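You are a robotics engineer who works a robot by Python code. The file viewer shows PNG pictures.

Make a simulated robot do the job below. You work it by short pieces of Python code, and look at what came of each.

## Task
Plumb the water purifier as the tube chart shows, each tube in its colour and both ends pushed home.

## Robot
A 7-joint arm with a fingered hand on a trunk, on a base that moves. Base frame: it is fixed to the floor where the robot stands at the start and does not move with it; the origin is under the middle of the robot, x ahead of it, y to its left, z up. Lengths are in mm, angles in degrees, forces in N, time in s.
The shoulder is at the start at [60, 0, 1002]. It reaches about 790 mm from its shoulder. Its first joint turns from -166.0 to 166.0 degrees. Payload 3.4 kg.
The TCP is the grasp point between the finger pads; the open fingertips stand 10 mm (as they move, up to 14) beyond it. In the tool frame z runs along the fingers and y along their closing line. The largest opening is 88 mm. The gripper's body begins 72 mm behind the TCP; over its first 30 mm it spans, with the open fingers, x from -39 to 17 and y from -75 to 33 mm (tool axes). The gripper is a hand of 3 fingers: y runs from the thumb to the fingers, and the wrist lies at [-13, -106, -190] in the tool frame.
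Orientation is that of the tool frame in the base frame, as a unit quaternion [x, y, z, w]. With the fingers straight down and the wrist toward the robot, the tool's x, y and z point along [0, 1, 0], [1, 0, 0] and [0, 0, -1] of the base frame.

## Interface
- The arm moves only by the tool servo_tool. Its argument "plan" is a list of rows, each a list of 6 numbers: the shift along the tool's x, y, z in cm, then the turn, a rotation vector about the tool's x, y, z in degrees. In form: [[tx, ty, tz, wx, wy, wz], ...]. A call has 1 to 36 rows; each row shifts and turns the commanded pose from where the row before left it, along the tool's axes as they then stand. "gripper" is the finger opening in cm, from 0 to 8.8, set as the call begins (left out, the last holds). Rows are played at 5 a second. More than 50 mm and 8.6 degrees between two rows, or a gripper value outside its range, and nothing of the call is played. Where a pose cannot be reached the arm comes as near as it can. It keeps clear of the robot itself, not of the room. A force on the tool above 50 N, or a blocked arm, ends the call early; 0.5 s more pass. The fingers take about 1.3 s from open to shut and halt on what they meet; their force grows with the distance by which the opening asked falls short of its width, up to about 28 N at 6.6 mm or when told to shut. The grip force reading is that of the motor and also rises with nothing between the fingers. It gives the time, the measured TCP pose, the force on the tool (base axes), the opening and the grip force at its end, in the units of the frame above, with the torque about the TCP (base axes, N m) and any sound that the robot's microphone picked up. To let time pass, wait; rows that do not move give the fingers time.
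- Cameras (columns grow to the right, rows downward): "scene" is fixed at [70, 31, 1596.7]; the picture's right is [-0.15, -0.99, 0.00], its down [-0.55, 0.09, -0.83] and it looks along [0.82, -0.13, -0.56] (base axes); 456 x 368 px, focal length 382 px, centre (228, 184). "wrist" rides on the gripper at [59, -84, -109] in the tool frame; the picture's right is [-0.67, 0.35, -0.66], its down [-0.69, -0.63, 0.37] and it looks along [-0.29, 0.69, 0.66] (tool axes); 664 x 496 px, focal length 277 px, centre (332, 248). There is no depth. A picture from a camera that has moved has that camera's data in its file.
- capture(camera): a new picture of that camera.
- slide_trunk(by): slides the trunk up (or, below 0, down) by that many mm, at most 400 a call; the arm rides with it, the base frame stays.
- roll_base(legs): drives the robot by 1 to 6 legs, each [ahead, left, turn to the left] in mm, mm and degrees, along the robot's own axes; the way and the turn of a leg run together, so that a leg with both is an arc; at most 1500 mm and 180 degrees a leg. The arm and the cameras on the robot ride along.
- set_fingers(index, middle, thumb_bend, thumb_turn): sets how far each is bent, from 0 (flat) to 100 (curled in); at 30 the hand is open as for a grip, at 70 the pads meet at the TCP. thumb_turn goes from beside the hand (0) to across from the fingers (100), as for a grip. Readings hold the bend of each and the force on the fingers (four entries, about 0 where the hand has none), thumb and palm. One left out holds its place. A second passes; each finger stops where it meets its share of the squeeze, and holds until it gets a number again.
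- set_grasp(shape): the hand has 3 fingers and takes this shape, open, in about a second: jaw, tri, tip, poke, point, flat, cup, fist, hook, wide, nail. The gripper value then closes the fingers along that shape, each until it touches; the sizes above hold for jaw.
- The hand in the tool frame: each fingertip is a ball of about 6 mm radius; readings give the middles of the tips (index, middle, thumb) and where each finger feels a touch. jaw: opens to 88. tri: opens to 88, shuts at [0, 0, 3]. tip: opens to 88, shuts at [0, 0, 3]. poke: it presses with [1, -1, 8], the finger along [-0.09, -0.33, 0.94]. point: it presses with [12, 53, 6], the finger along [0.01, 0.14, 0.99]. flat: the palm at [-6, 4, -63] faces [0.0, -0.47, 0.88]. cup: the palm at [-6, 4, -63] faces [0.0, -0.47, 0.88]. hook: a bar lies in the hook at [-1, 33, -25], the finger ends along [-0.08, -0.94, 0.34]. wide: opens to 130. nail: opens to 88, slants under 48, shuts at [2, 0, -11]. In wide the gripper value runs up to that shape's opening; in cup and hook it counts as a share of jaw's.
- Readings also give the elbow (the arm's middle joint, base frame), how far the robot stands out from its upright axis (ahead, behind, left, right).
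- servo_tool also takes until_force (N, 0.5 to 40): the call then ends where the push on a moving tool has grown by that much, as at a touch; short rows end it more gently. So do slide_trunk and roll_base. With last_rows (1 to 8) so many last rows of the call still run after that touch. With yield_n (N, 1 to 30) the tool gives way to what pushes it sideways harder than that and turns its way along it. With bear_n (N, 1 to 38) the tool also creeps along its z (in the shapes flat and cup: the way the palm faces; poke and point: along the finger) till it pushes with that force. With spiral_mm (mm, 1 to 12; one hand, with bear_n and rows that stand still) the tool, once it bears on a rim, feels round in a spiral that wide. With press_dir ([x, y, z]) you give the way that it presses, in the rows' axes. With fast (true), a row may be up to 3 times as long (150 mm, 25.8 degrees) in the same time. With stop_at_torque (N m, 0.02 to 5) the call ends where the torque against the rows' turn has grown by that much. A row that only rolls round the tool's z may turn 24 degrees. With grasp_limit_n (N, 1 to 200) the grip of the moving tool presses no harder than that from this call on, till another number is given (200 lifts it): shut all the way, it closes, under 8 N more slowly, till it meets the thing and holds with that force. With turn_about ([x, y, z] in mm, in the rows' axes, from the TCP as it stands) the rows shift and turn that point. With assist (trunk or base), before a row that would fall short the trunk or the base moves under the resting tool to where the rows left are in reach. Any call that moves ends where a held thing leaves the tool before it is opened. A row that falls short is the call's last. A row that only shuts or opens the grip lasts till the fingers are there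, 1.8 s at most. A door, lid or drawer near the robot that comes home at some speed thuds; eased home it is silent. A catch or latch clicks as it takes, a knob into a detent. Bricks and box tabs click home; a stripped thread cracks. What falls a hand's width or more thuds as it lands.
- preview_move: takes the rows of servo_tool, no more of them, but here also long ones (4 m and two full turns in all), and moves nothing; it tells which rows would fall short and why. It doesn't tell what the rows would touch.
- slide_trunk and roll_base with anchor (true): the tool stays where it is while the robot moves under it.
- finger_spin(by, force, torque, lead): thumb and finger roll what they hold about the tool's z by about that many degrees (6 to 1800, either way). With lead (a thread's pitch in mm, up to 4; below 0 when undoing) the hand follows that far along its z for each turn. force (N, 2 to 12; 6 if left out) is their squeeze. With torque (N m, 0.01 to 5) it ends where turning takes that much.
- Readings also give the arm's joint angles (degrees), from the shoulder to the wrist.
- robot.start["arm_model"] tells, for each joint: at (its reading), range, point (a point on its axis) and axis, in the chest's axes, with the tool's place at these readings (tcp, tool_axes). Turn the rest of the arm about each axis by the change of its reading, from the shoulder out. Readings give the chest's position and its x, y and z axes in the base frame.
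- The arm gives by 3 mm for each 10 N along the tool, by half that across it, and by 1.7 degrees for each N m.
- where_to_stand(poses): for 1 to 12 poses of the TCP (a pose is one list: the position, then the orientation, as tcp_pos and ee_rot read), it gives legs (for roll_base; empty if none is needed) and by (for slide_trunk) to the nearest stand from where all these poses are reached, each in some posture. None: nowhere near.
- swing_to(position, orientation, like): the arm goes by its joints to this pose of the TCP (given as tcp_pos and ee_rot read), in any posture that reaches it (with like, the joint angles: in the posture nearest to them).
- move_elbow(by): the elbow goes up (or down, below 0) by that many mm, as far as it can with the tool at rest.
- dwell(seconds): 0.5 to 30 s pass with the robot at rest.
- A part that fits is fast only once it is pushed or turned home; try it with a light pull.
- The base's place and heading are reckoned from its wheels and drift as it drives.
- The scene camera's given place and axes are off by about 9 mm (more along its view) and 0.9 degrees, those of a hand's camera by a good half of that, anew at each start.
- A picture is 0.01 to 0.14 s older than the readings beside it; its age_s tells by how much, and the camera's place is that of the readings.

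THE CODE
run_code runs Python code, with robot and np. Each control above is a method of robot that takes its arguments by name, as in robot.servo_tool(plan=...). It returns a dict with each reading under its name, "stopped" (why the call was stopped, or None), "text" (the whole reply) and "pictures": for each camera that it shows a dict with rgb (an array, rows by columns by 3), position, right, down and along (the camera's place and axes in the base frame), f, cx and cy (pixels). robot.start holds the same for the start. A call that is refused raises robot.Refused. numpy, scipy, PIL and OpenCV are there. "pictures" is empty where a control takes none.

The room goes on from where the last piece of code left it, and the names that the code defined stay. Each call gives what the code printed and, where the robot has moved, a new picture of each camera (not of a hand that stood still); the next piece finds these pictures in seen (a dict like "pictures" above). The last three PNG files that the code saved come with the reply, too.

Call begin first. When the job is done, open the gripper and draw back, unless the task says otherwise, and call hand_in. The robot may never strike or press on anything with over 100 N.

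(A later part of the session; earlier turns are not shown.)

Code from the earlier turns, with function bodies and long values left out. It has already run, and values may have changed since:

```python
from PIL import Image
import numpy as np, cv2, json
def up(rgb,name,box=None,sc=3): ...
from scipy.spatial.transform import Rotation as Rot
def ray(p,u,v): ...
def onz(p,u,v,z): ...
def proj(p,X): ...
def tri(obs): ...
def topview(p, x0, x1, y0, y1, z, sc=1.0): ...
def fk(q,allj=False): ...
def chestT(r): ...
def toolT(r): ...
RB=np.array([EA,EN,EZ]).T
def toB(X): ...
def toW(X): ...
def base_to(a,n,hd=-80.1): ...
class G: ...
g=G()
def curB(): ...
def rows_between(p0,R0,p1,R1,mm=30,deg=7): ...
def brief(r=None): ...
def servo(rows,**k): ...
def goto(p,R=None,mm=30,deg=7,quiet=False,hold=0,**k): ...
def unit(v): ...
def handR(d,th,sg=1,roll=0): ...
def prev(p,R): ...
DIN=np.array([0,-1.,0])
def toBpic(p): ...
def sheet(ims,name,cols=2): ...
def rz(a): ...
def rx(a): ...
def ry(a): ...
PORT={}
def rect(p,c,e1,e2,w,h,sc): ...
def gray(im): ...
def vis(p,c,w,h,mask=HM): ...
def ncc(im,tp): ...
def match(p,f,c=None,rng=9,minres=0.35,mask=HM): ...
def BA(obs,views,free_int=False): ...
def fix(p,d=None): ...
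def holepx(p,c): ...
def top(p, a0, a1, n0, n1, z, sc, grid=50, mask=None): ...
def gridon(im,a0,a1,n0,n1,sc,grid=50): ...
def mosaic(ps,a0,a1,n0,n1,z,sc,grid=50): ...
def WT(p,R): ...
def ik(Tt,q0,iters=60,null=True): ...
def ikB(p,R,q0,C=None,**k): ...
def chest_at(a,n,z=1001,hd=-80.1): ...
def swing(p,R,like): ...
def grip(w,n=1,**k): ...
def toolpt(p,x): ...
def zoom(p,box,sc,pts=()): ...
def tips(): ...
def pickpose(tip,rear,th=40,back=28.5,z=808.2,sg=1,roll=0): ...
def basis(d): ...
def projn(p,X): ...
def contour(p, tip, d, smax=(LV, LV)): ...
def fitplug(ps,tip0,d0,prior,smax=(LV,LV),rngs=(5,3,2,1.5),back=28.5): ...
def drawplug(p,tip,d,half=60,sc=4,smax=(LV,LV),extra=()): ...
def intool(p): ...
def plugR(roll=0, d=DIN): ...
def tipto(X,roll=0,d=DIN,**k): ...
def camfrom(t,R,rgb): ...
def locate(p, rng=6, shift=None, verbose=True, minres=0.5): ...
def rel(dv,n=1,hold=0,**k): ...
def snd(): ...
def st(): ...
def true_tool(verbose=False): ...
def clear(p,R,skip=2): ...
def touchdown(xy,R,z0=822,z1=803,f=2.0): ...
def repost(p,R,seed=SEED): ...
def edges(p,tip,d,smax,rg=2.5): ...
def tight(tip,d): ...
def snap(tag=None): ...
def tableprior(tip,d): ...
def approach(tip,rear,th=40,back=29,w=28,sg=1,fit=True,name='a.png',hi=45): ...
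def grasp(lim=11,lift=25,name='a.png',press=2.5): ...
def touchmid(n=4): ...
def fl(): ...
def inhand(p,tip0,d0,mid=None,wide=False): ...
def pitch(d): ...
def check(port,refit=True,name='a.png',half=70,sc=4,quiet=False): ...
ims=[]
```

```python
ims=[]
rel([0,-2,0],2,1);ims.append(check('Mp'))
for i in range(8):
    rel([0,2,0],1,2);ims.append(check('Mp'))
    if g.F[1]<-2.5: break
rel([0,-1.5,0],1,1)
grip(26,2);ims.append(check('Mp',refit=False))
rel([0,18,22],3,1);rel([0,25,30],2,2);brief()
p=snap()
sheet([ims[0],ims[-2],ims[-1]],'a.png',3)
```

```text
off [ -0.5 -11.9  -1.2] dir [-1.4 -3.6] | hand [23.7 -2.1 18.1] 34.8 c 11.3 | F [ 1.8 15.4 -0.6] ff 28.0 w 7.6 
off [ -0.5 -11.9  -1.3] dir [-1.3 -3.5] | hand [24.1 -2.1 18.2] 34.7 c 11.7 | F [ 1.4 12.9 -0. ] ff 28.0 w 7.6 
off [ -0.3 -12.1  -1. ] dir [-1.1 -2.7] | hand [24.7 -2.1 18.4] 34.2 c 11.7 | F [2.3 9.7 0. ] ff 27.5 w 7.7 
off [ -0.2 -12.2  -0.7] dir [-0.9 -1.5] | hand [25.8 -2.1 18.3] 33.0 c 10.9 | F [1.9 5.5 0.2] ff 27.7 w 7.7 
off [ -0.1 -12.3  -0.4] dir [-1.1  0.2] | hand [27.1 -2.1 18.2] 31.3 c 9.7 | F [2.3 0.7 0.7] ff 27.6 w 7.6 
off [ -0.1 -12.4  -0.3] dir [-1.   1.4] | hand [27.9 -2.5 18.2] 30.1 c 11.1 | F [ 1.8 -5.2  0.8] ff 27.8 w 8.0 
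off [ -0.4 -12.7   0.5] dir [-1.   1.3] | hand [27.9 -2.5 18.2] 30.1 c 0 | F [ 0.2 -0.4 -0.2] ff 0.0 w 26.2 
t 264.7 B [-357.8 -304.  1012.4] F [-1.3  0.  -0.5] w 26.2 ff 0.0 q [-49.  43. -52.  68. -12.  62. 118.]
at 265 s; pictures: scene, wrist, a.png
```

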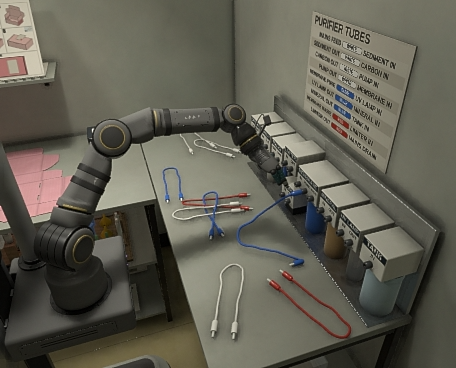

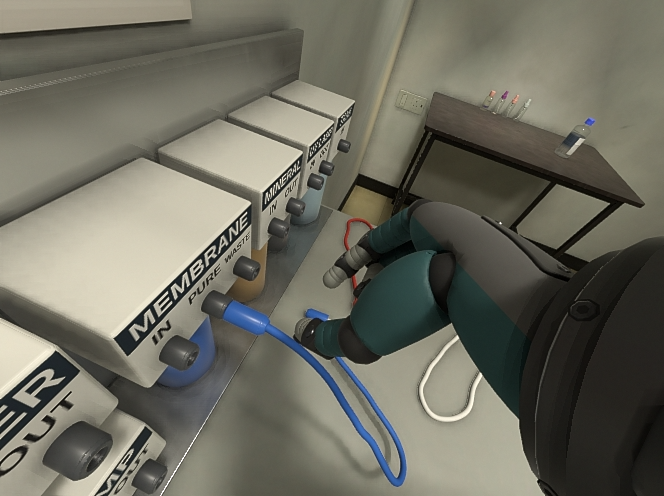

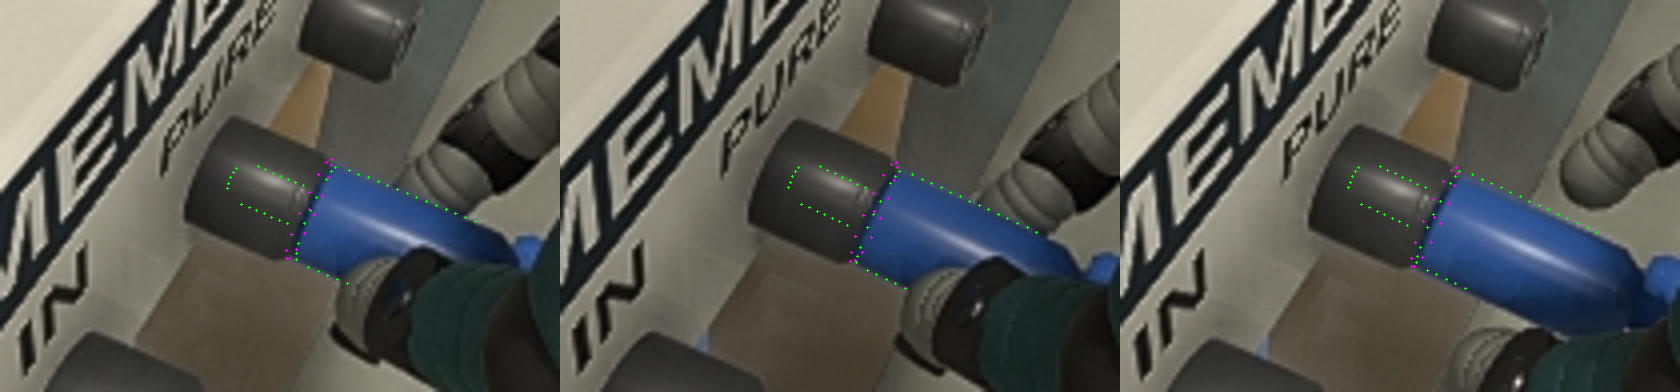

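```python
def look(a,n,z=960,yaw=40,th=15,box=None,sc=2.2,name='a.png',grid=20,zz=807):
    R=handR(rz(yaw)@DIN,th);goto([a,n,z],R,hold=2,quiet=True);brief();p=snap()
    box=box or (a-190,a+170,-400,-40)
    im=top(p,*box,zz,sc,grid)
    if name: Image.fromarray(im).save(name)
    return p
goto([-420,-260,1020],quiet=True)
pa=look(-540,-230,960,yaw=20,th=25,box=(-600,-300,-400,-100),sc=3)
```

```text
t 267.6 B [-540.2 -230.2  959.6] F [1.  0.8 0.6] w 26.2 ff 0.1 q [-34.  17. -50. 107. -17.  24.  81.]
at 268 s; pictures: scene, wrist, a.png
```

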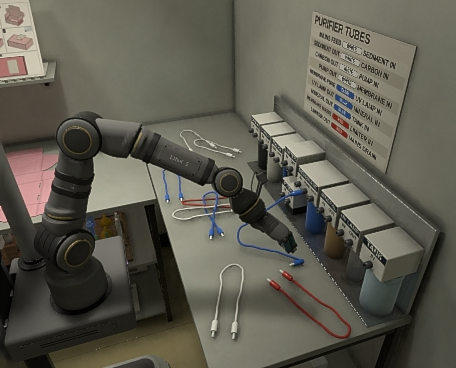

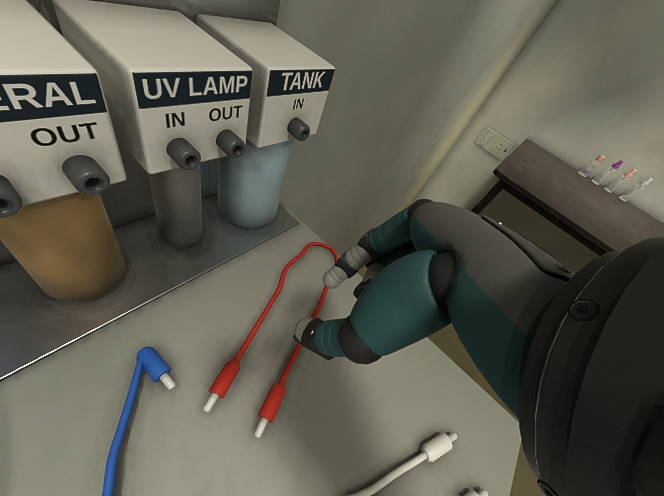

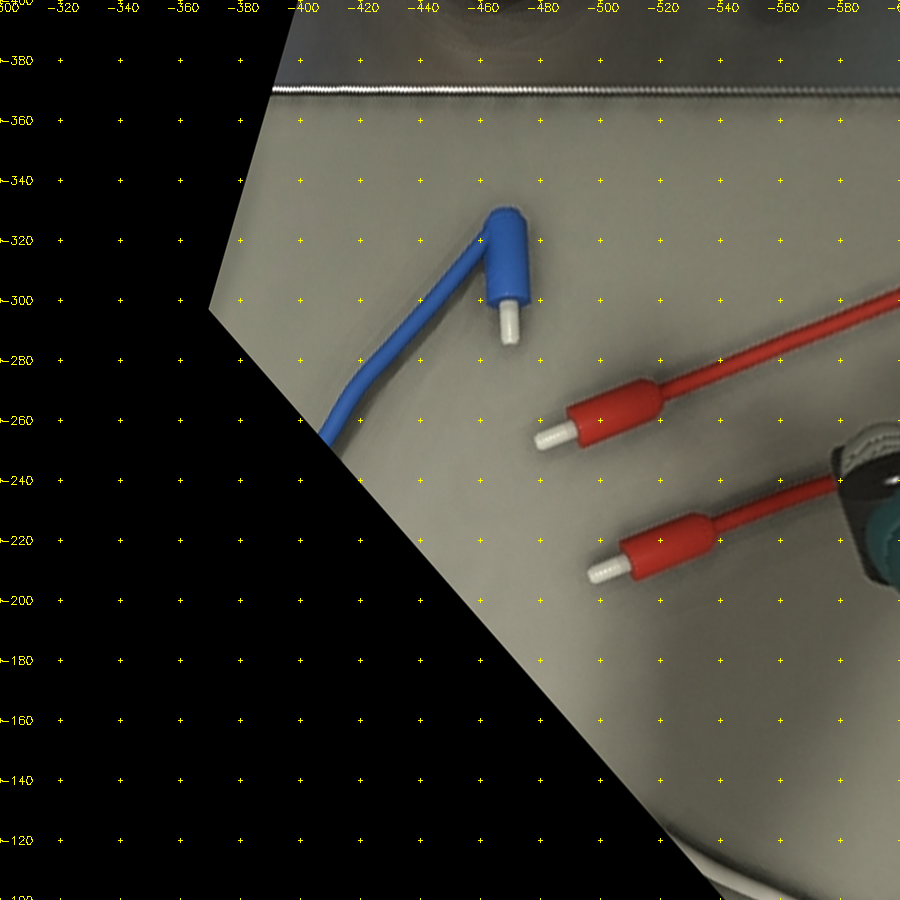

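```python
pb=look(-470,-200,980,yaw=35,th=20,box=(-560,-260,-400,-100),sc=2.2,name=None)
pc=look(-470,-260,930,yaw=-10,th=35,box=(-560,-260,-400,-100),sc=2.2,name=None)
sheet([top(p,-520,-300,-380,-100,804,2.4,20) for p in (pa,pb,pc)],'a.png',3)
```

```text
t 268.7 B [-469.9 -198.5  977.9] F [ 0.2 -0.1 -0.2] w 26.2 ff 0.2 q [-45.   3. -51. 114. -30.  30.  79.] 
t 270.7 B [-470.3 -260.2  932.1] F [ 0.1  0.2 -0.6] w 26.2 ff 0.0 q [-48.  37. -53.  96. -25.  42. 135.]
at 271 s; pictures: scene, wrist, a.png
```

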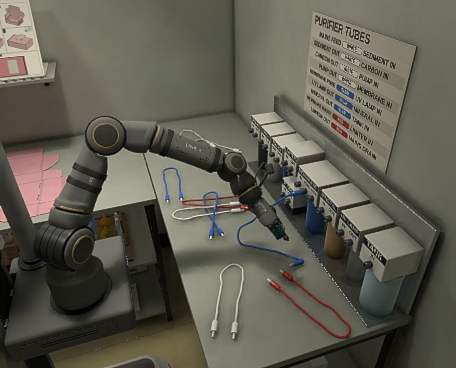

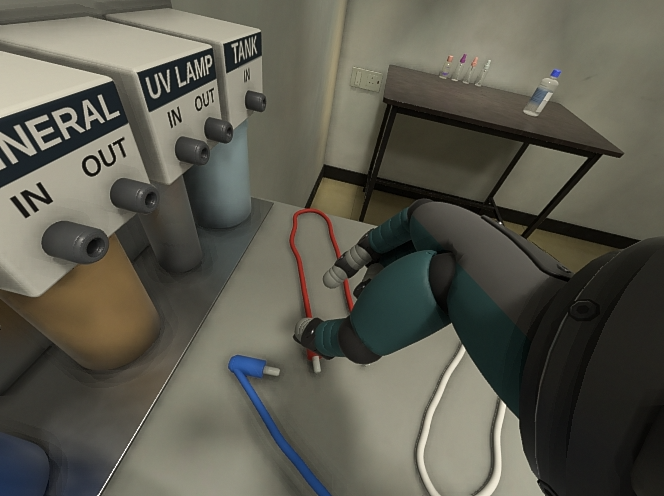

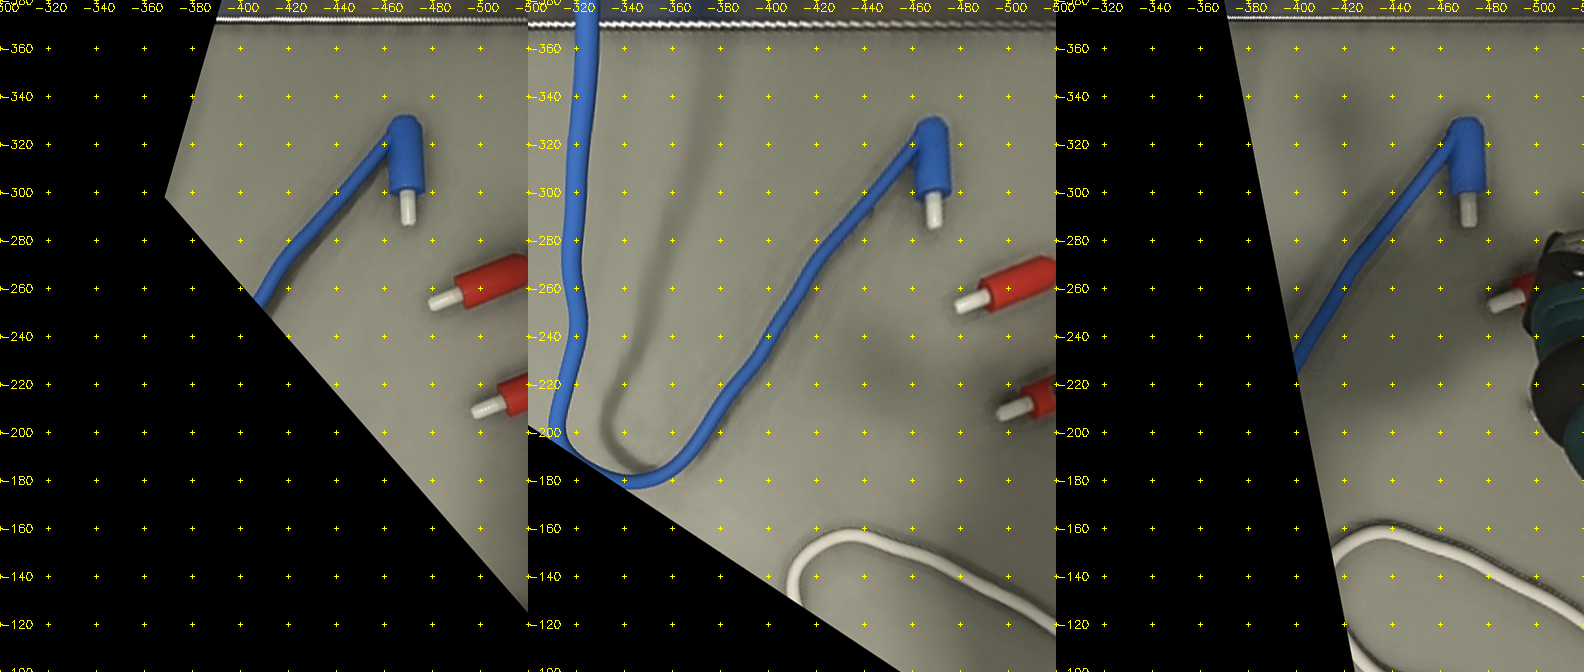

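```python
def yawR(yaw,th=0): return handR(rz(yaw)@DIN,th)
def turn_high(R,a=None,n=-140,z=1060):
    p,R0=curB();a=p[0] if a is None else a
    goto([p[0],max(p[1],-270),max(p[2],990)],R0,quiet=True)
    goto([a,n,z],R0,quiet=True);goto([a,n,z],R,quiet=True,deg=8);brief()
R=yawR(142,-8)
turn_high(yawR(70,0),a=-480);goto([-480,-140,1060],R)
print(clear([-430,-285,809],R),ikB([-430,-285,809],R,g.r['joint angles'])[:2])
goto([-460,-270,900],R,gripper=2.0)
goto([-430,-285,830],R,hold=2)
p=snap();Image.fromarray(top(p,-500,-380,-350,-230,805,5,10)).save('a.png')
```

```text
t 275.9 B [-479.8 -137.5 1058.8] F [ 1.   0.7 -0.5] w 26.2 ff 0.1 q [-86. -47. -61. 108. -68.  72.  51.] 
t 279.4 B [-479.8 -141.3 1061.3] F [ 0.6 -0.2  0.2] w 26.2 ff 0.0 q [-97. -68. -61.  94. -52.  79. -31.] 
   err [ 0.2 -1.3  1.3] 0.13
(35.1, 5, 'table') (array([-129. ,  -66.1, -116.4,   81.2,  -37.6,   36.9,  -50.2]), np.float64(5.227523146577175e-10))
t 281.2 B [-459.6 -270.   897.6] F [-0.3  0.4 -0.7] w 18.9 ff 0.1 q [-119.  -71.  -94.   80.  -54.   55.  -42.] 
   err [ 0.4 -0.  -2.4] 0.1
t 282.3 B [-430.9 -285.7  830.7] F [-0.5 -0.8  0.2] w 18.9 ff 0.1 q [-126.  -71. -106.   80.  -50.   44.  -43.] 
   err [-0.9 -0.7  0.7] 0.13
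at 282 s; pictures: scene, wrist, a.png
```

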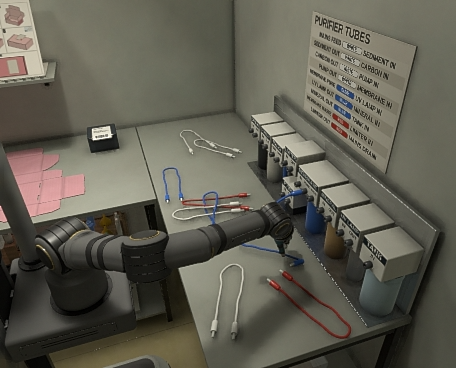

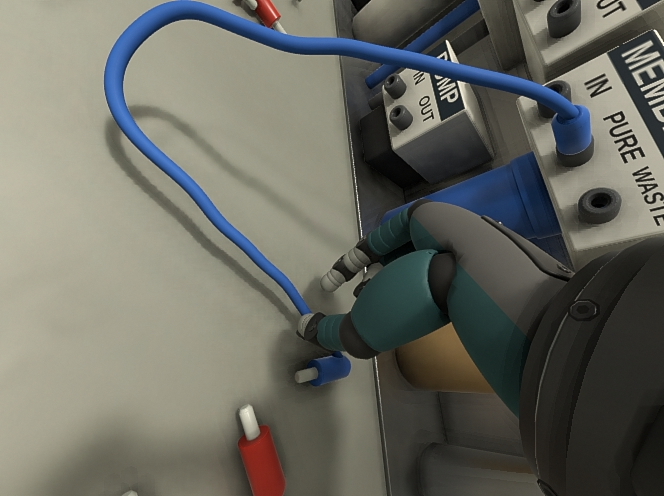

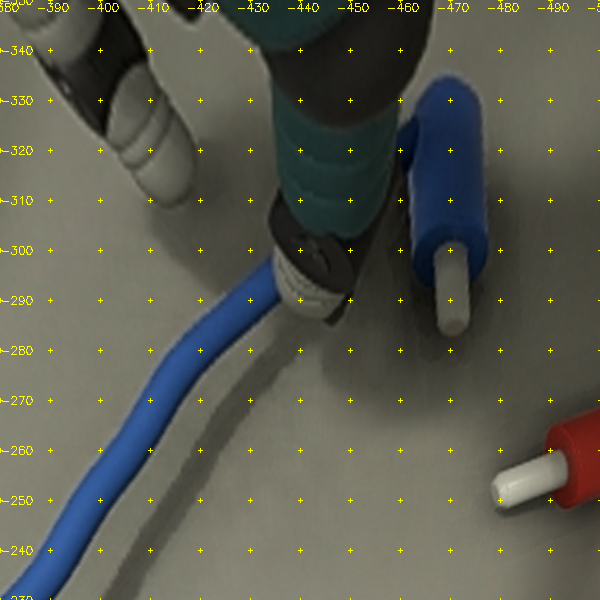

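```python
goto([-429,-284.5,811],R,mm=4,until_force=2);
grip(0,3,grasp_limit_n=12);print(g.r['gripper_width'],g.r['finger forces'],g.r.get('touch'))
ims=[snap()['rgb']]
rel([0,10,55],6,2);brief();ims.append(snap()['rgb'])
goto([-410,-215,862],yawR(160,-8),mm=10,deg=4,hold=2);ims.append(snap()['rgb'])
sheet(ims,'a.png',3)
```

```text
t 284.0 B [-427.3 -283.6  813.3] F [ 0.  -1.  -0.3] w 18.9 ff 0.1 q [-126.  -72. -108.   81.  -51.   42.  -43.] 
   err [1.7 0.9 2.3] 0.13
0.2 [0.0, 0.0, 0.0, 0.1, 0.1, 0.0] None
t 287.8 B [-426.9 -274.1  867.4] F [ 0.7  0.4 -0.6] w 0.2 ff 12.1 q [-123.  -67. -103.   83.  -48.   46.  -41.] 
t 289.7 B [-412.3 -214.7  862.2] F [ 0.5  0.  -0.1] w 0.2 ff 11.6 q [-115.  -71.  -97.   94.  -45.   52.  -58.] 
   err [-2.3  0.3  0.2] 0.35
at 290 s; pictures: scene, wrist, a.png
```

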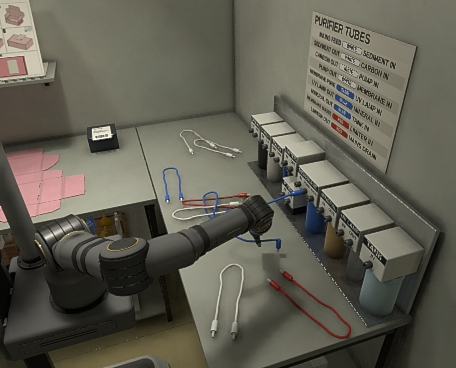

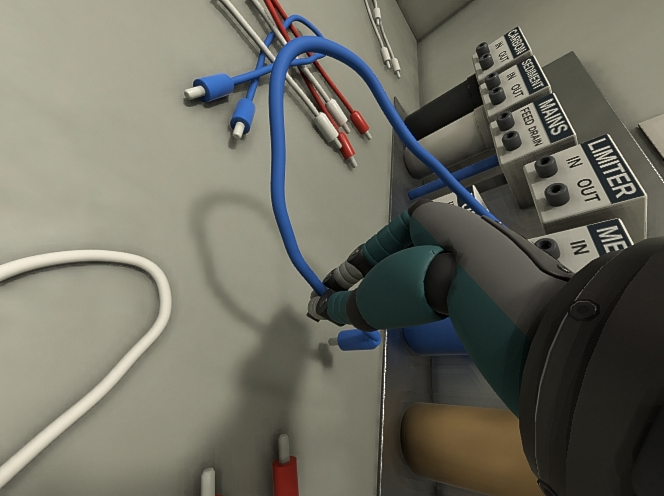

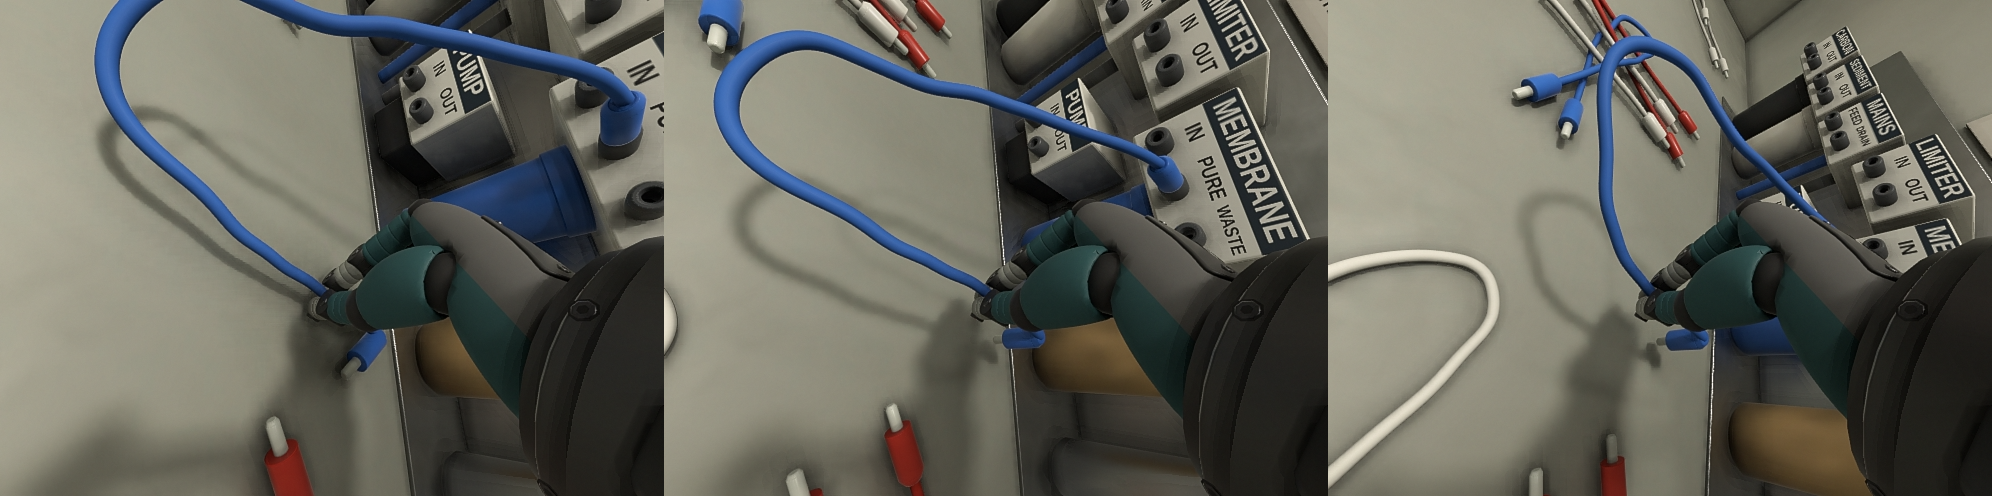

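```python
rel([0,0,-8],2);rel([3,20,-14],4);rel([3,16,-16],4);rel([3,12,-12],4,1);brief()
i1=snap()['rgb']
grip(20,3);i2=snap()['rgb']
rel([0,0,40],3);rel([-40,0,60],3,2)
p=snap()
sheet([i1,i2],'a.png');Image.fromarray(top(p,-520,-300,-360,-100,807.7,3,20)).save('b.png')
```

```text
t 294.4 B [-404.4 -167.5  811.5] F [0.4 0.5 0. ] w 0.2 ff 12.0 q [-108.  -71. -102.  109.  -49.   42.  -56.]
at 299 s; pictures: scene, wrist, a.png, b.png
```

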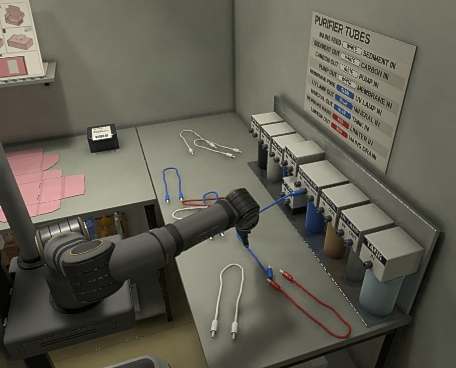

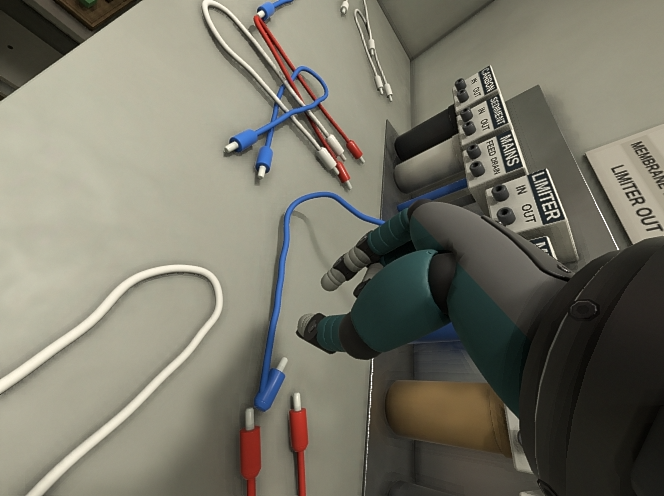

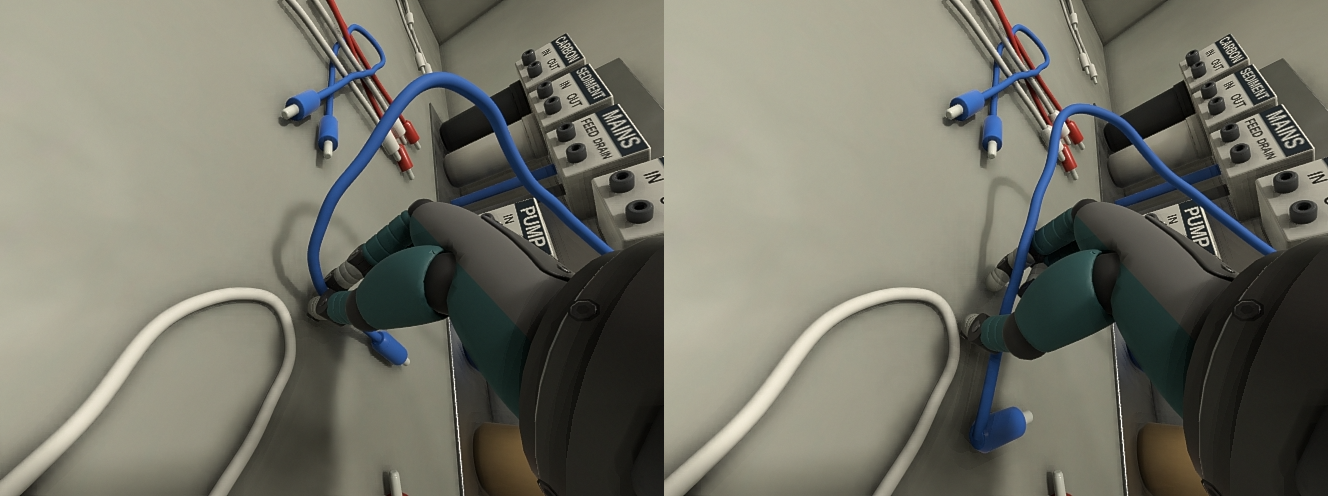

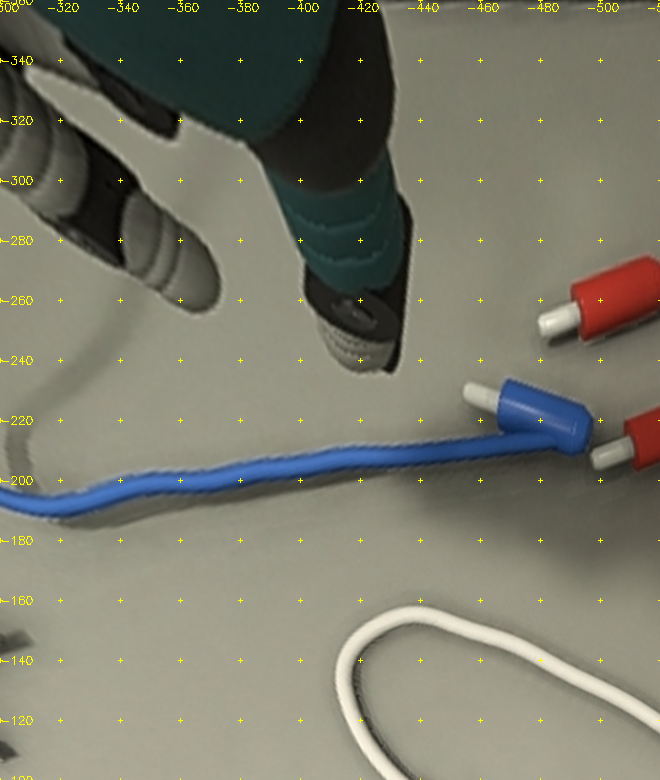

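```python
goto([-480,-150,1080],yawR(135,0),quiet=True)
repost(np.array([-560,-180,1060.]),yawR(110,0),[20,20,20,100,10,50,-35])
R=yawR(110,0)
goto([-655,-275,900],R,hold=2)
p=snap();Image.fromarray(top(p,-760,-460,-380,-120,804,3,20)).save('a.png')
```

```text
to [ 43.  13.  15.  84.  28.  61. -58.] 0.0 path min [-560. -180. 1060.] max [-477.9  -93.9 1228.1]
t 304.7 B [-558.9 -178.9 1060.1] F [1.2 1.2 0.5] w 20.1 ff 0.0 q [ 42.  13.  13.  84.  28.  62. -59.] 
t 306.9 B [-656.8 -275.6  900.5] F [ 0.9 -0.3 -0.2] w 20.1 ff 0.0 q [ 40.  52.  11.  52.  26.  56. -66.] 
   err [-1.8 -0.6  0.5] 0.16
at 307 s; pictures: scene, wrist, a.png
```

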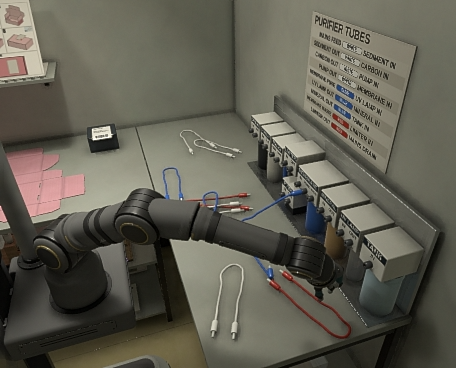

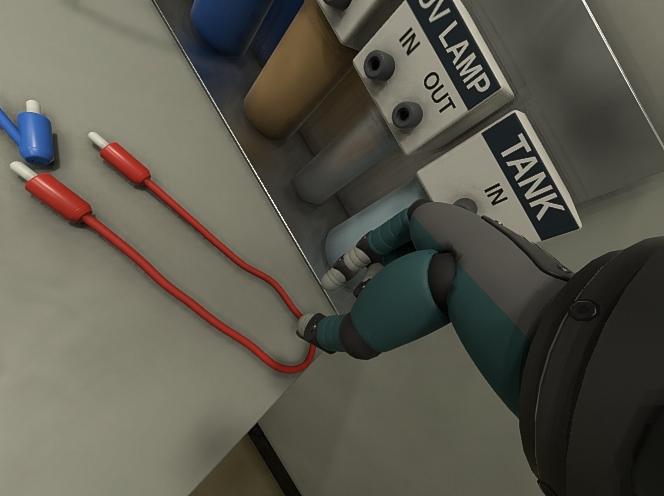

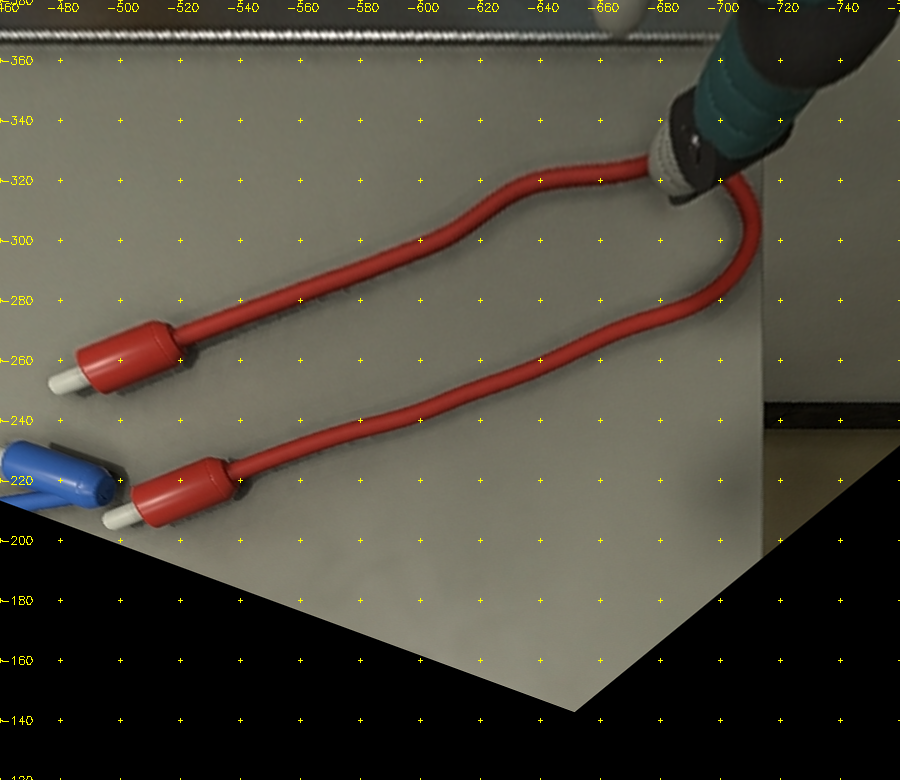

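```python
def pinch_hose(xy,R,w=20,z=None,lim=10):
    goto([xy[0],xy[1],860],R,quiet=True,gripper=w/10)
    if z is None:
        goto([xy[0],xy[1],817],R,quiet=True,hold=1,mm=15);rel([0,0,-12],8,0,until_force=1.8)
    else: goto([xy[0],xy[1],z],R,quiet=True,hold=1,mm=10)
    brief();grip(0,3,grasp_limit_n=lim);print(g.r['gripper_width'],g.r['finger forces'])
def release_hose(up=50,w=20):
    grip(w,2);rel([0,0,up],max(2,int(up/20)),1)
pinch_hose((-641,-259.5),R)
rel([0,0,2],1);rel([-62,85,0],12,1);brief();rel([0,0,-1.5],1)
release_hose(70)
goto([-580,-200,920],yawR(90,0),hold=2)
p=snap();Image.fromarray(top(p,-760,-400,-380,-80,806,2.5,20)).save('a.png')
```

```text
t 310.8 B [-639.2 -259.3  809.8] F [ 0.6 -0.   1.8] w 20.5 ff 0.1 q [ 43.  54.  15.  68.  29.  41. -76.] STOP:stopped in row 7: the force on the tool changed by as much as was asked; the commanded pose now lies on the row's line, as far along as the tool got
0.1 [0.1, 0.1, 0.1, 0.0, 0.1, 0.0]
t 316.8 B [-701.6 -174.6  812.1] F [ 0.1 -0.6 -0.9] w 0.1 ff 10.2 q [ 57.  49.  17.  78.  31.  44. -88.] 
t 321.1 B [-579.4 -202.4  918.7] F [-1.3 -0.6 -0.2] w 21.3 ff 0.1 q [ 38.  20.  12. 101.  26.  29. -48.] 
   err [ 0.6 -2.4 -1.3] 0.36
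at 321 s; pictures: scene, wrist, a.png
```

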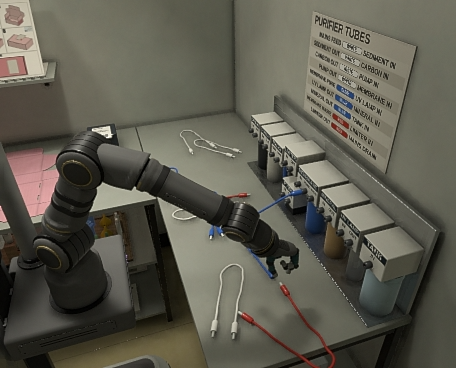

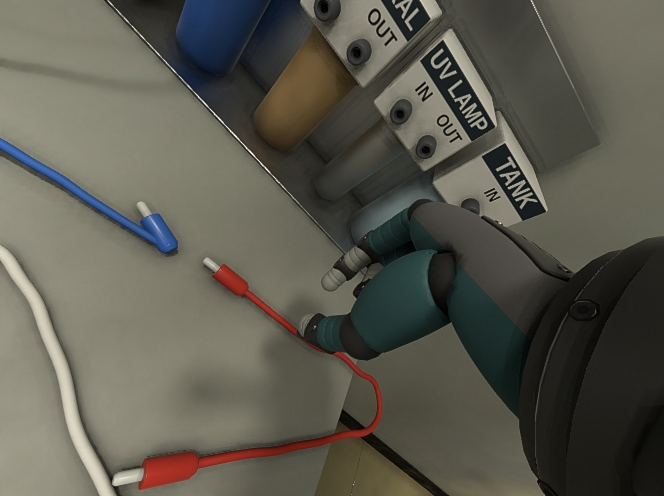

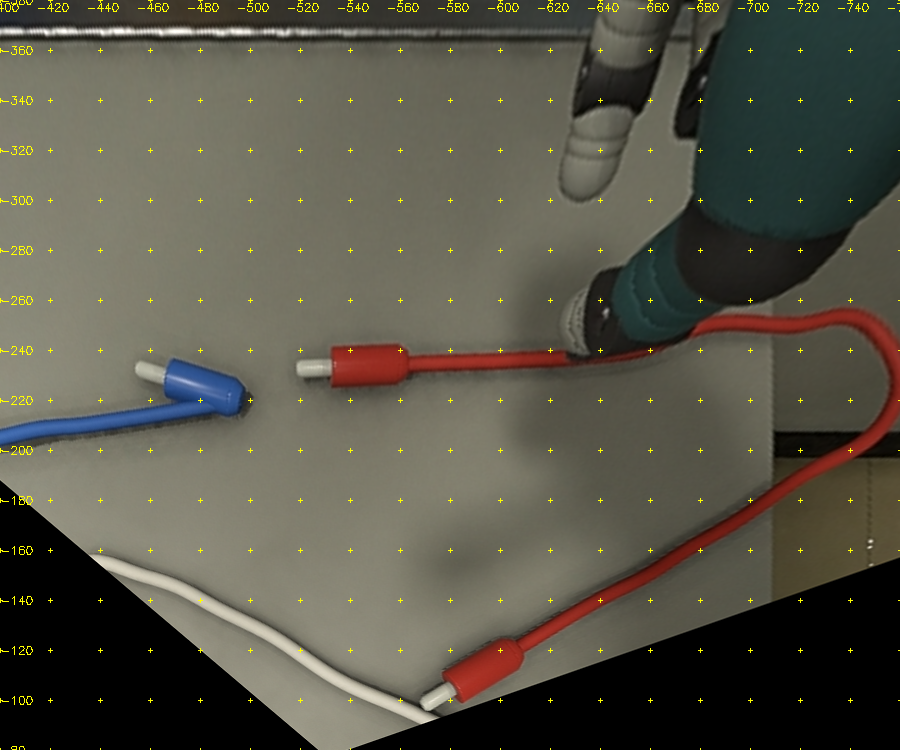

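```python
def path(poses,hold=1,mm=10,deg=6,**k):
    p0,R0=curB();rows=[]
    for p1,R1 in poses:
        rows+=rows_between(p0,R0,np.array(p1,float),R1,mm,deg);p0,R0=np.array(p1,float),R1
    rows+=[[0]*6]*hold
    for i in range(0,len(rows),36):
        servo(rows[i:i+36],**k)
        if g.r['stopped']: break
    print('   err',curB()[0]-p0,round(np.degrees(Rot.from_matrix(curB()[1].T@R0).magnitude()),1),end=' ');brief()
def dvec(yaw): return rz(yaw)@DIN
R=yawR(70,5)
goto([-461,-231,880],R,quiet=True,gripper=1.5)
goto([-461,-231,822],R,hold=2)
p=snap();Image.fromarray(top(p,-520,-420,-280,-180,807.7,5,10)).save('a.png')
```

```text
t 322.6 B [-457.7 -229.   883.3] F [ 0.8  1.3 -0.3] w 14.8 ff 0.1 q [ -6.  20. -15. 109.   3.  15.  13.] 
   err [3.3 2.  3.3] 0.05
t 323.8 B [-461.6 -231.8  821.3] F [-0.4 -0.2  0. ] w 14.8 ff 0.0 q [ -1.  28. -10. 110.   5.   5.  11.] 
   err [-0.6 -0.8 -0.7] 0.07
at 324 s; pictures: scene, wrist, a.png
```

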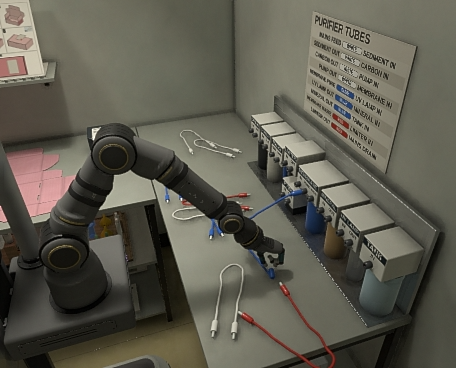

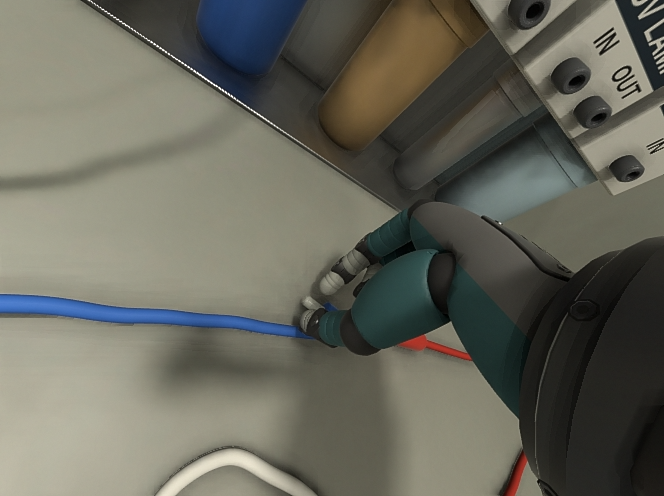

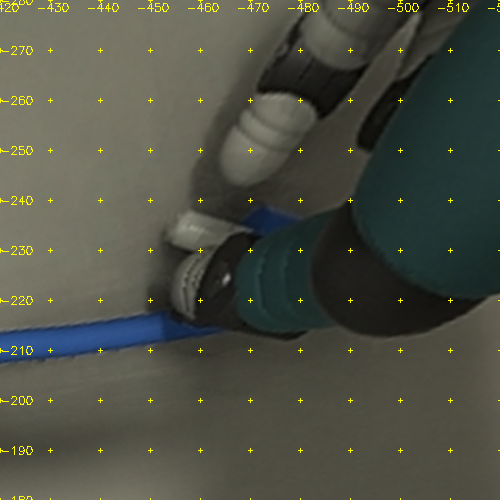

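```python
goto([-458.5,-234,811],R,mm=3,until_force=3)
grip(0,2,grasp_limit_n=10);print(g.r['gripper_width'],g.r['finger forces'])
H0=np.array([-495,-221,812.]);H1=np.array([-478,-222,812.])
ps=[]
for t in np.linspace(0,1,6)[1:]:
    y=70-80*t;ps.append((H0+(H1-H0)*t+dvec(y)*39,yawR(y,5)))
path(ps,mm=8,deg=6)
grip(20,2);rel([0,0,25],2,1)
goto([-520,-230,880],yawR(0,35),hold=2)
p=snap();Image.fromarray(top(p,-540,-400,-300,-160,807.7,4,10)).save('a.png')
```

```text
t 325.2 B [-460.  -233.2  814.9] F [-0.9  1.1  1.1] w 15.3 ff 0.0 q [ -2.  29. -10. 110.   5.   4.  11.] STOP:stopped in row 4: the force on the tool changed by as much as was asked; the commanded pose now lies on the row's line, as far along as the tool got
   err [-1.5  0.8  3.9] 0.07
0.1 [0.1, 0.1, 0.1, 0.0, 0.0, 0.1]
   err [ 1.  -1.1  2.8] 0.2 t 330.7 B [-483.8 -261.5  814.8] F [ 3.8 -0.1  8.1] w 0.1 ff 9.9 q [-36.  70. -63.  69.  22.  64.  92.] 
t 335.5 B [-518.8 -229.2  882.5] F [-0.7  0.  -0.3] w 21.5 ff 0.0 q [-56.  50. -72. 114.  24.  16.  87.] 
   err [1.2 0.8 2.5] 0.07
at 337 s; pictures: scene, wrist, a.png
```

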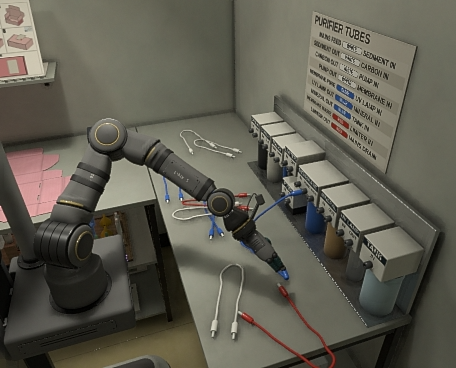

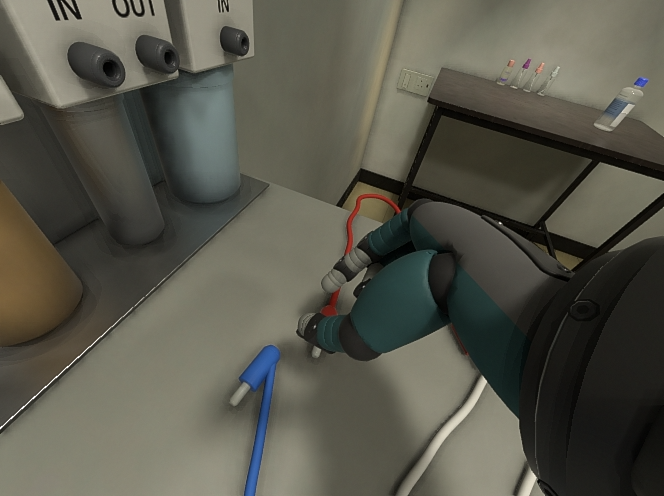

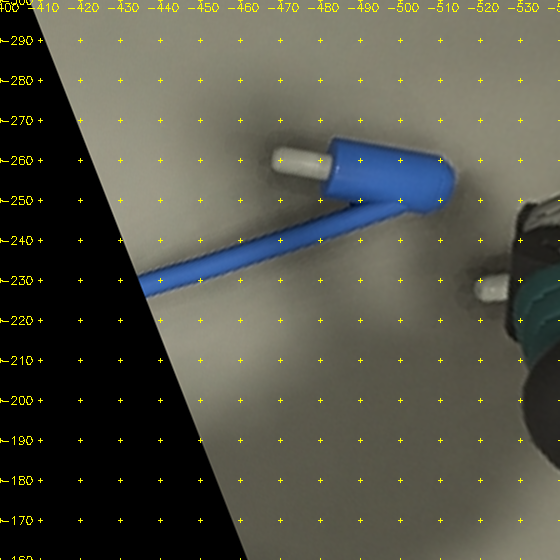

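```python
g.r=robot.set_grasp(shape='poke');print(g.r['fingertips'])
FT=np.array([1.5,1,2.4])
R=yawR(35,0)
def ft(p): return np.array(p,float)-R@FT
goto(ft([-468,-250,870]),R,quiet=True)
goto(ft([-468,-250,824]),R,hold=2);print(tips())
p=snap();Image.fromarray(np.hstack([top(p,-540,-420,-310,-190,807.7,4,10),zoom(p,(260,220,400,340),4)])).save('a.png')
```

```text
[[1.4, 5.1, 3.4], [-8.4, -1.6, -37.3], [9.8, 3.3, -32.1]]
t 345.0 B [-467.2 -247.2  826.9] F [ 1.   0.1 -0.1] w 0.0 ff 0.0 q [-41.  49. -52.  95.  10.  30.  54.] 
   err [0.9 1.  0.5] 0.31
[[-466.  -249.1  823.4]
 [-469.5 -239.4  865.5]
 [-461.  -249.4  861.2]]
at 346 s; pictures: scene, wrist, a.png
```

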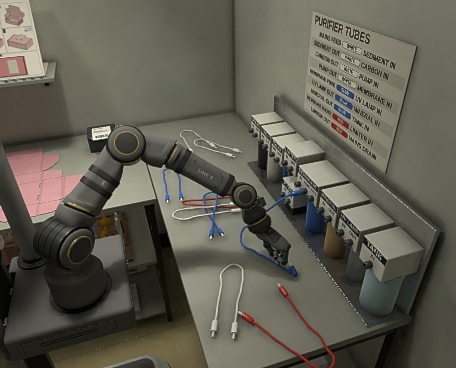

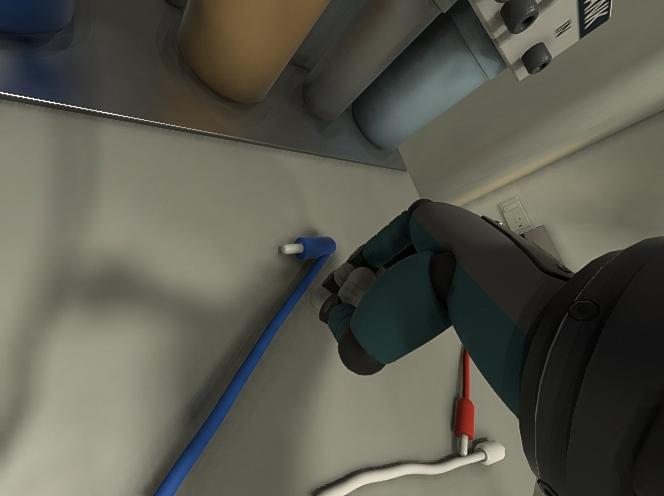

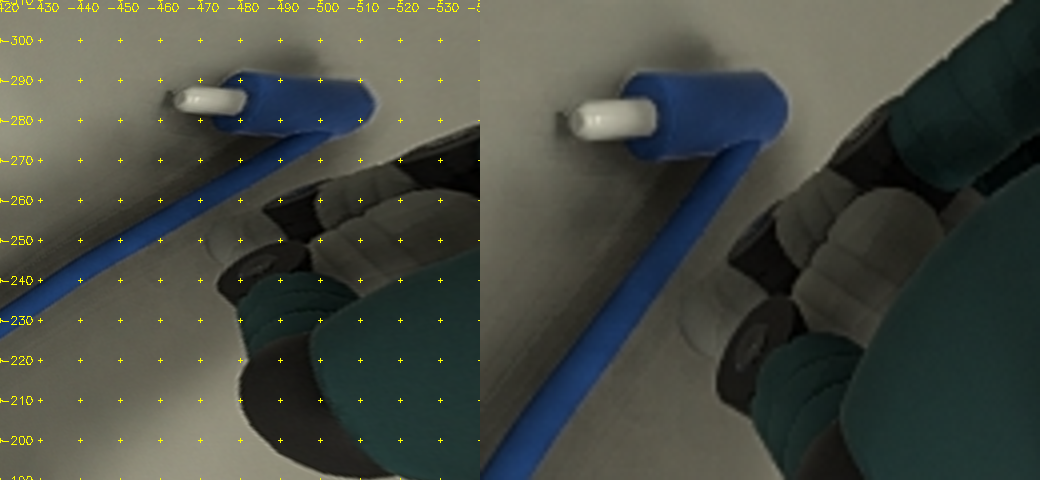

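```python
g.r=robot.dwell(seconds=3)
p=snap();Image.fromarray(top(p,-560,-420,-350,-210,807.7,4,10)).save('a.png')
```

```text
at 352 s; pictures: scene, wrist, a.png
```

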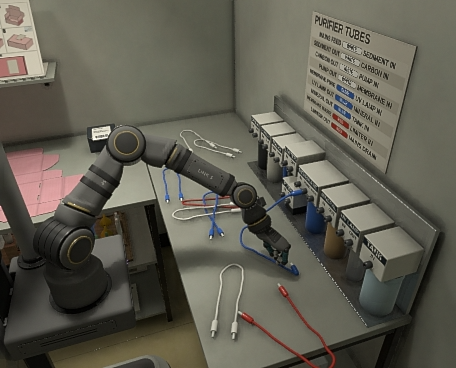

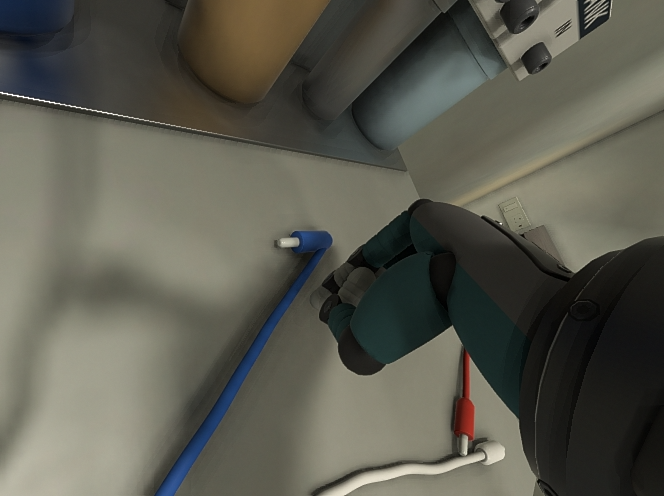

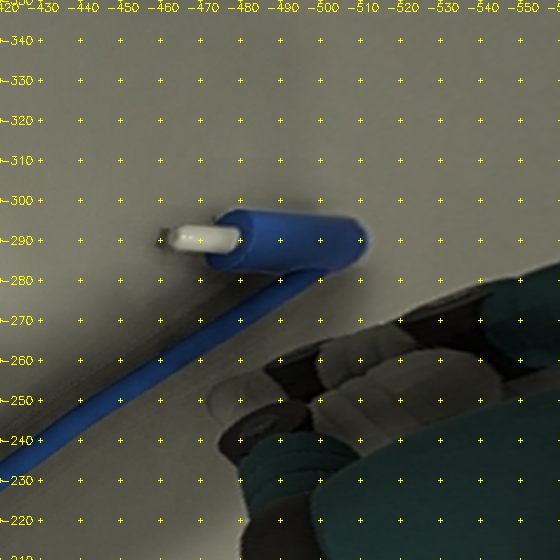

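```python
FT=np.array([1.4,5.0,3.2])
H=np.array([-508,-290,0.])
goto(ft([-468,-278,822]),R,quiet=True)
goto(ft([-468,-278,808.5]),R,mm=3,until_force=2,quiet=True);print(tips()[0])
ps=[(ft(H+dvec(y)*39+[0,0,809]),R) for y in (95,80,65,50,35,22,12)]
print([clear(*q) for q in ps[-2:]])
path(ps,mm=6,hold=0)
rel([6,0,0],1);rel([0,15,45],3)
g.r=robot.set_grasp(shape='tip');grip(26,1)
goto([-535,-295,870],yawR(0,35),hold=2)
p=snap();Image.fromarray(top(p,-560,-420,-370,-230,807.7,4,10)).save('a.png')
```

```text
[-465.1 -278.4  806.7]
[(24.6, 13, 19), (21.8, 13, 19)]
   err [0.3 1.7 1.6] 0.2 t 358.4 B [-496.3 -322.5  813.8] F [0.1 0.1 0. ] w 0.0 ff 0.1 q [-24.  62. -46.  68.  13.  38.  52.] 
t 366.1 B [-535.7 -294.3  869. ] F [ 0.  -0.3  0. ] w 25.4 ff 0.0 q [-42.  58. -65.  95.  24.  21.  90.] 
   err [-0.7  0.7 -1. ] 0.43
at 366 s; pictures: scene, wrist, a.png
```

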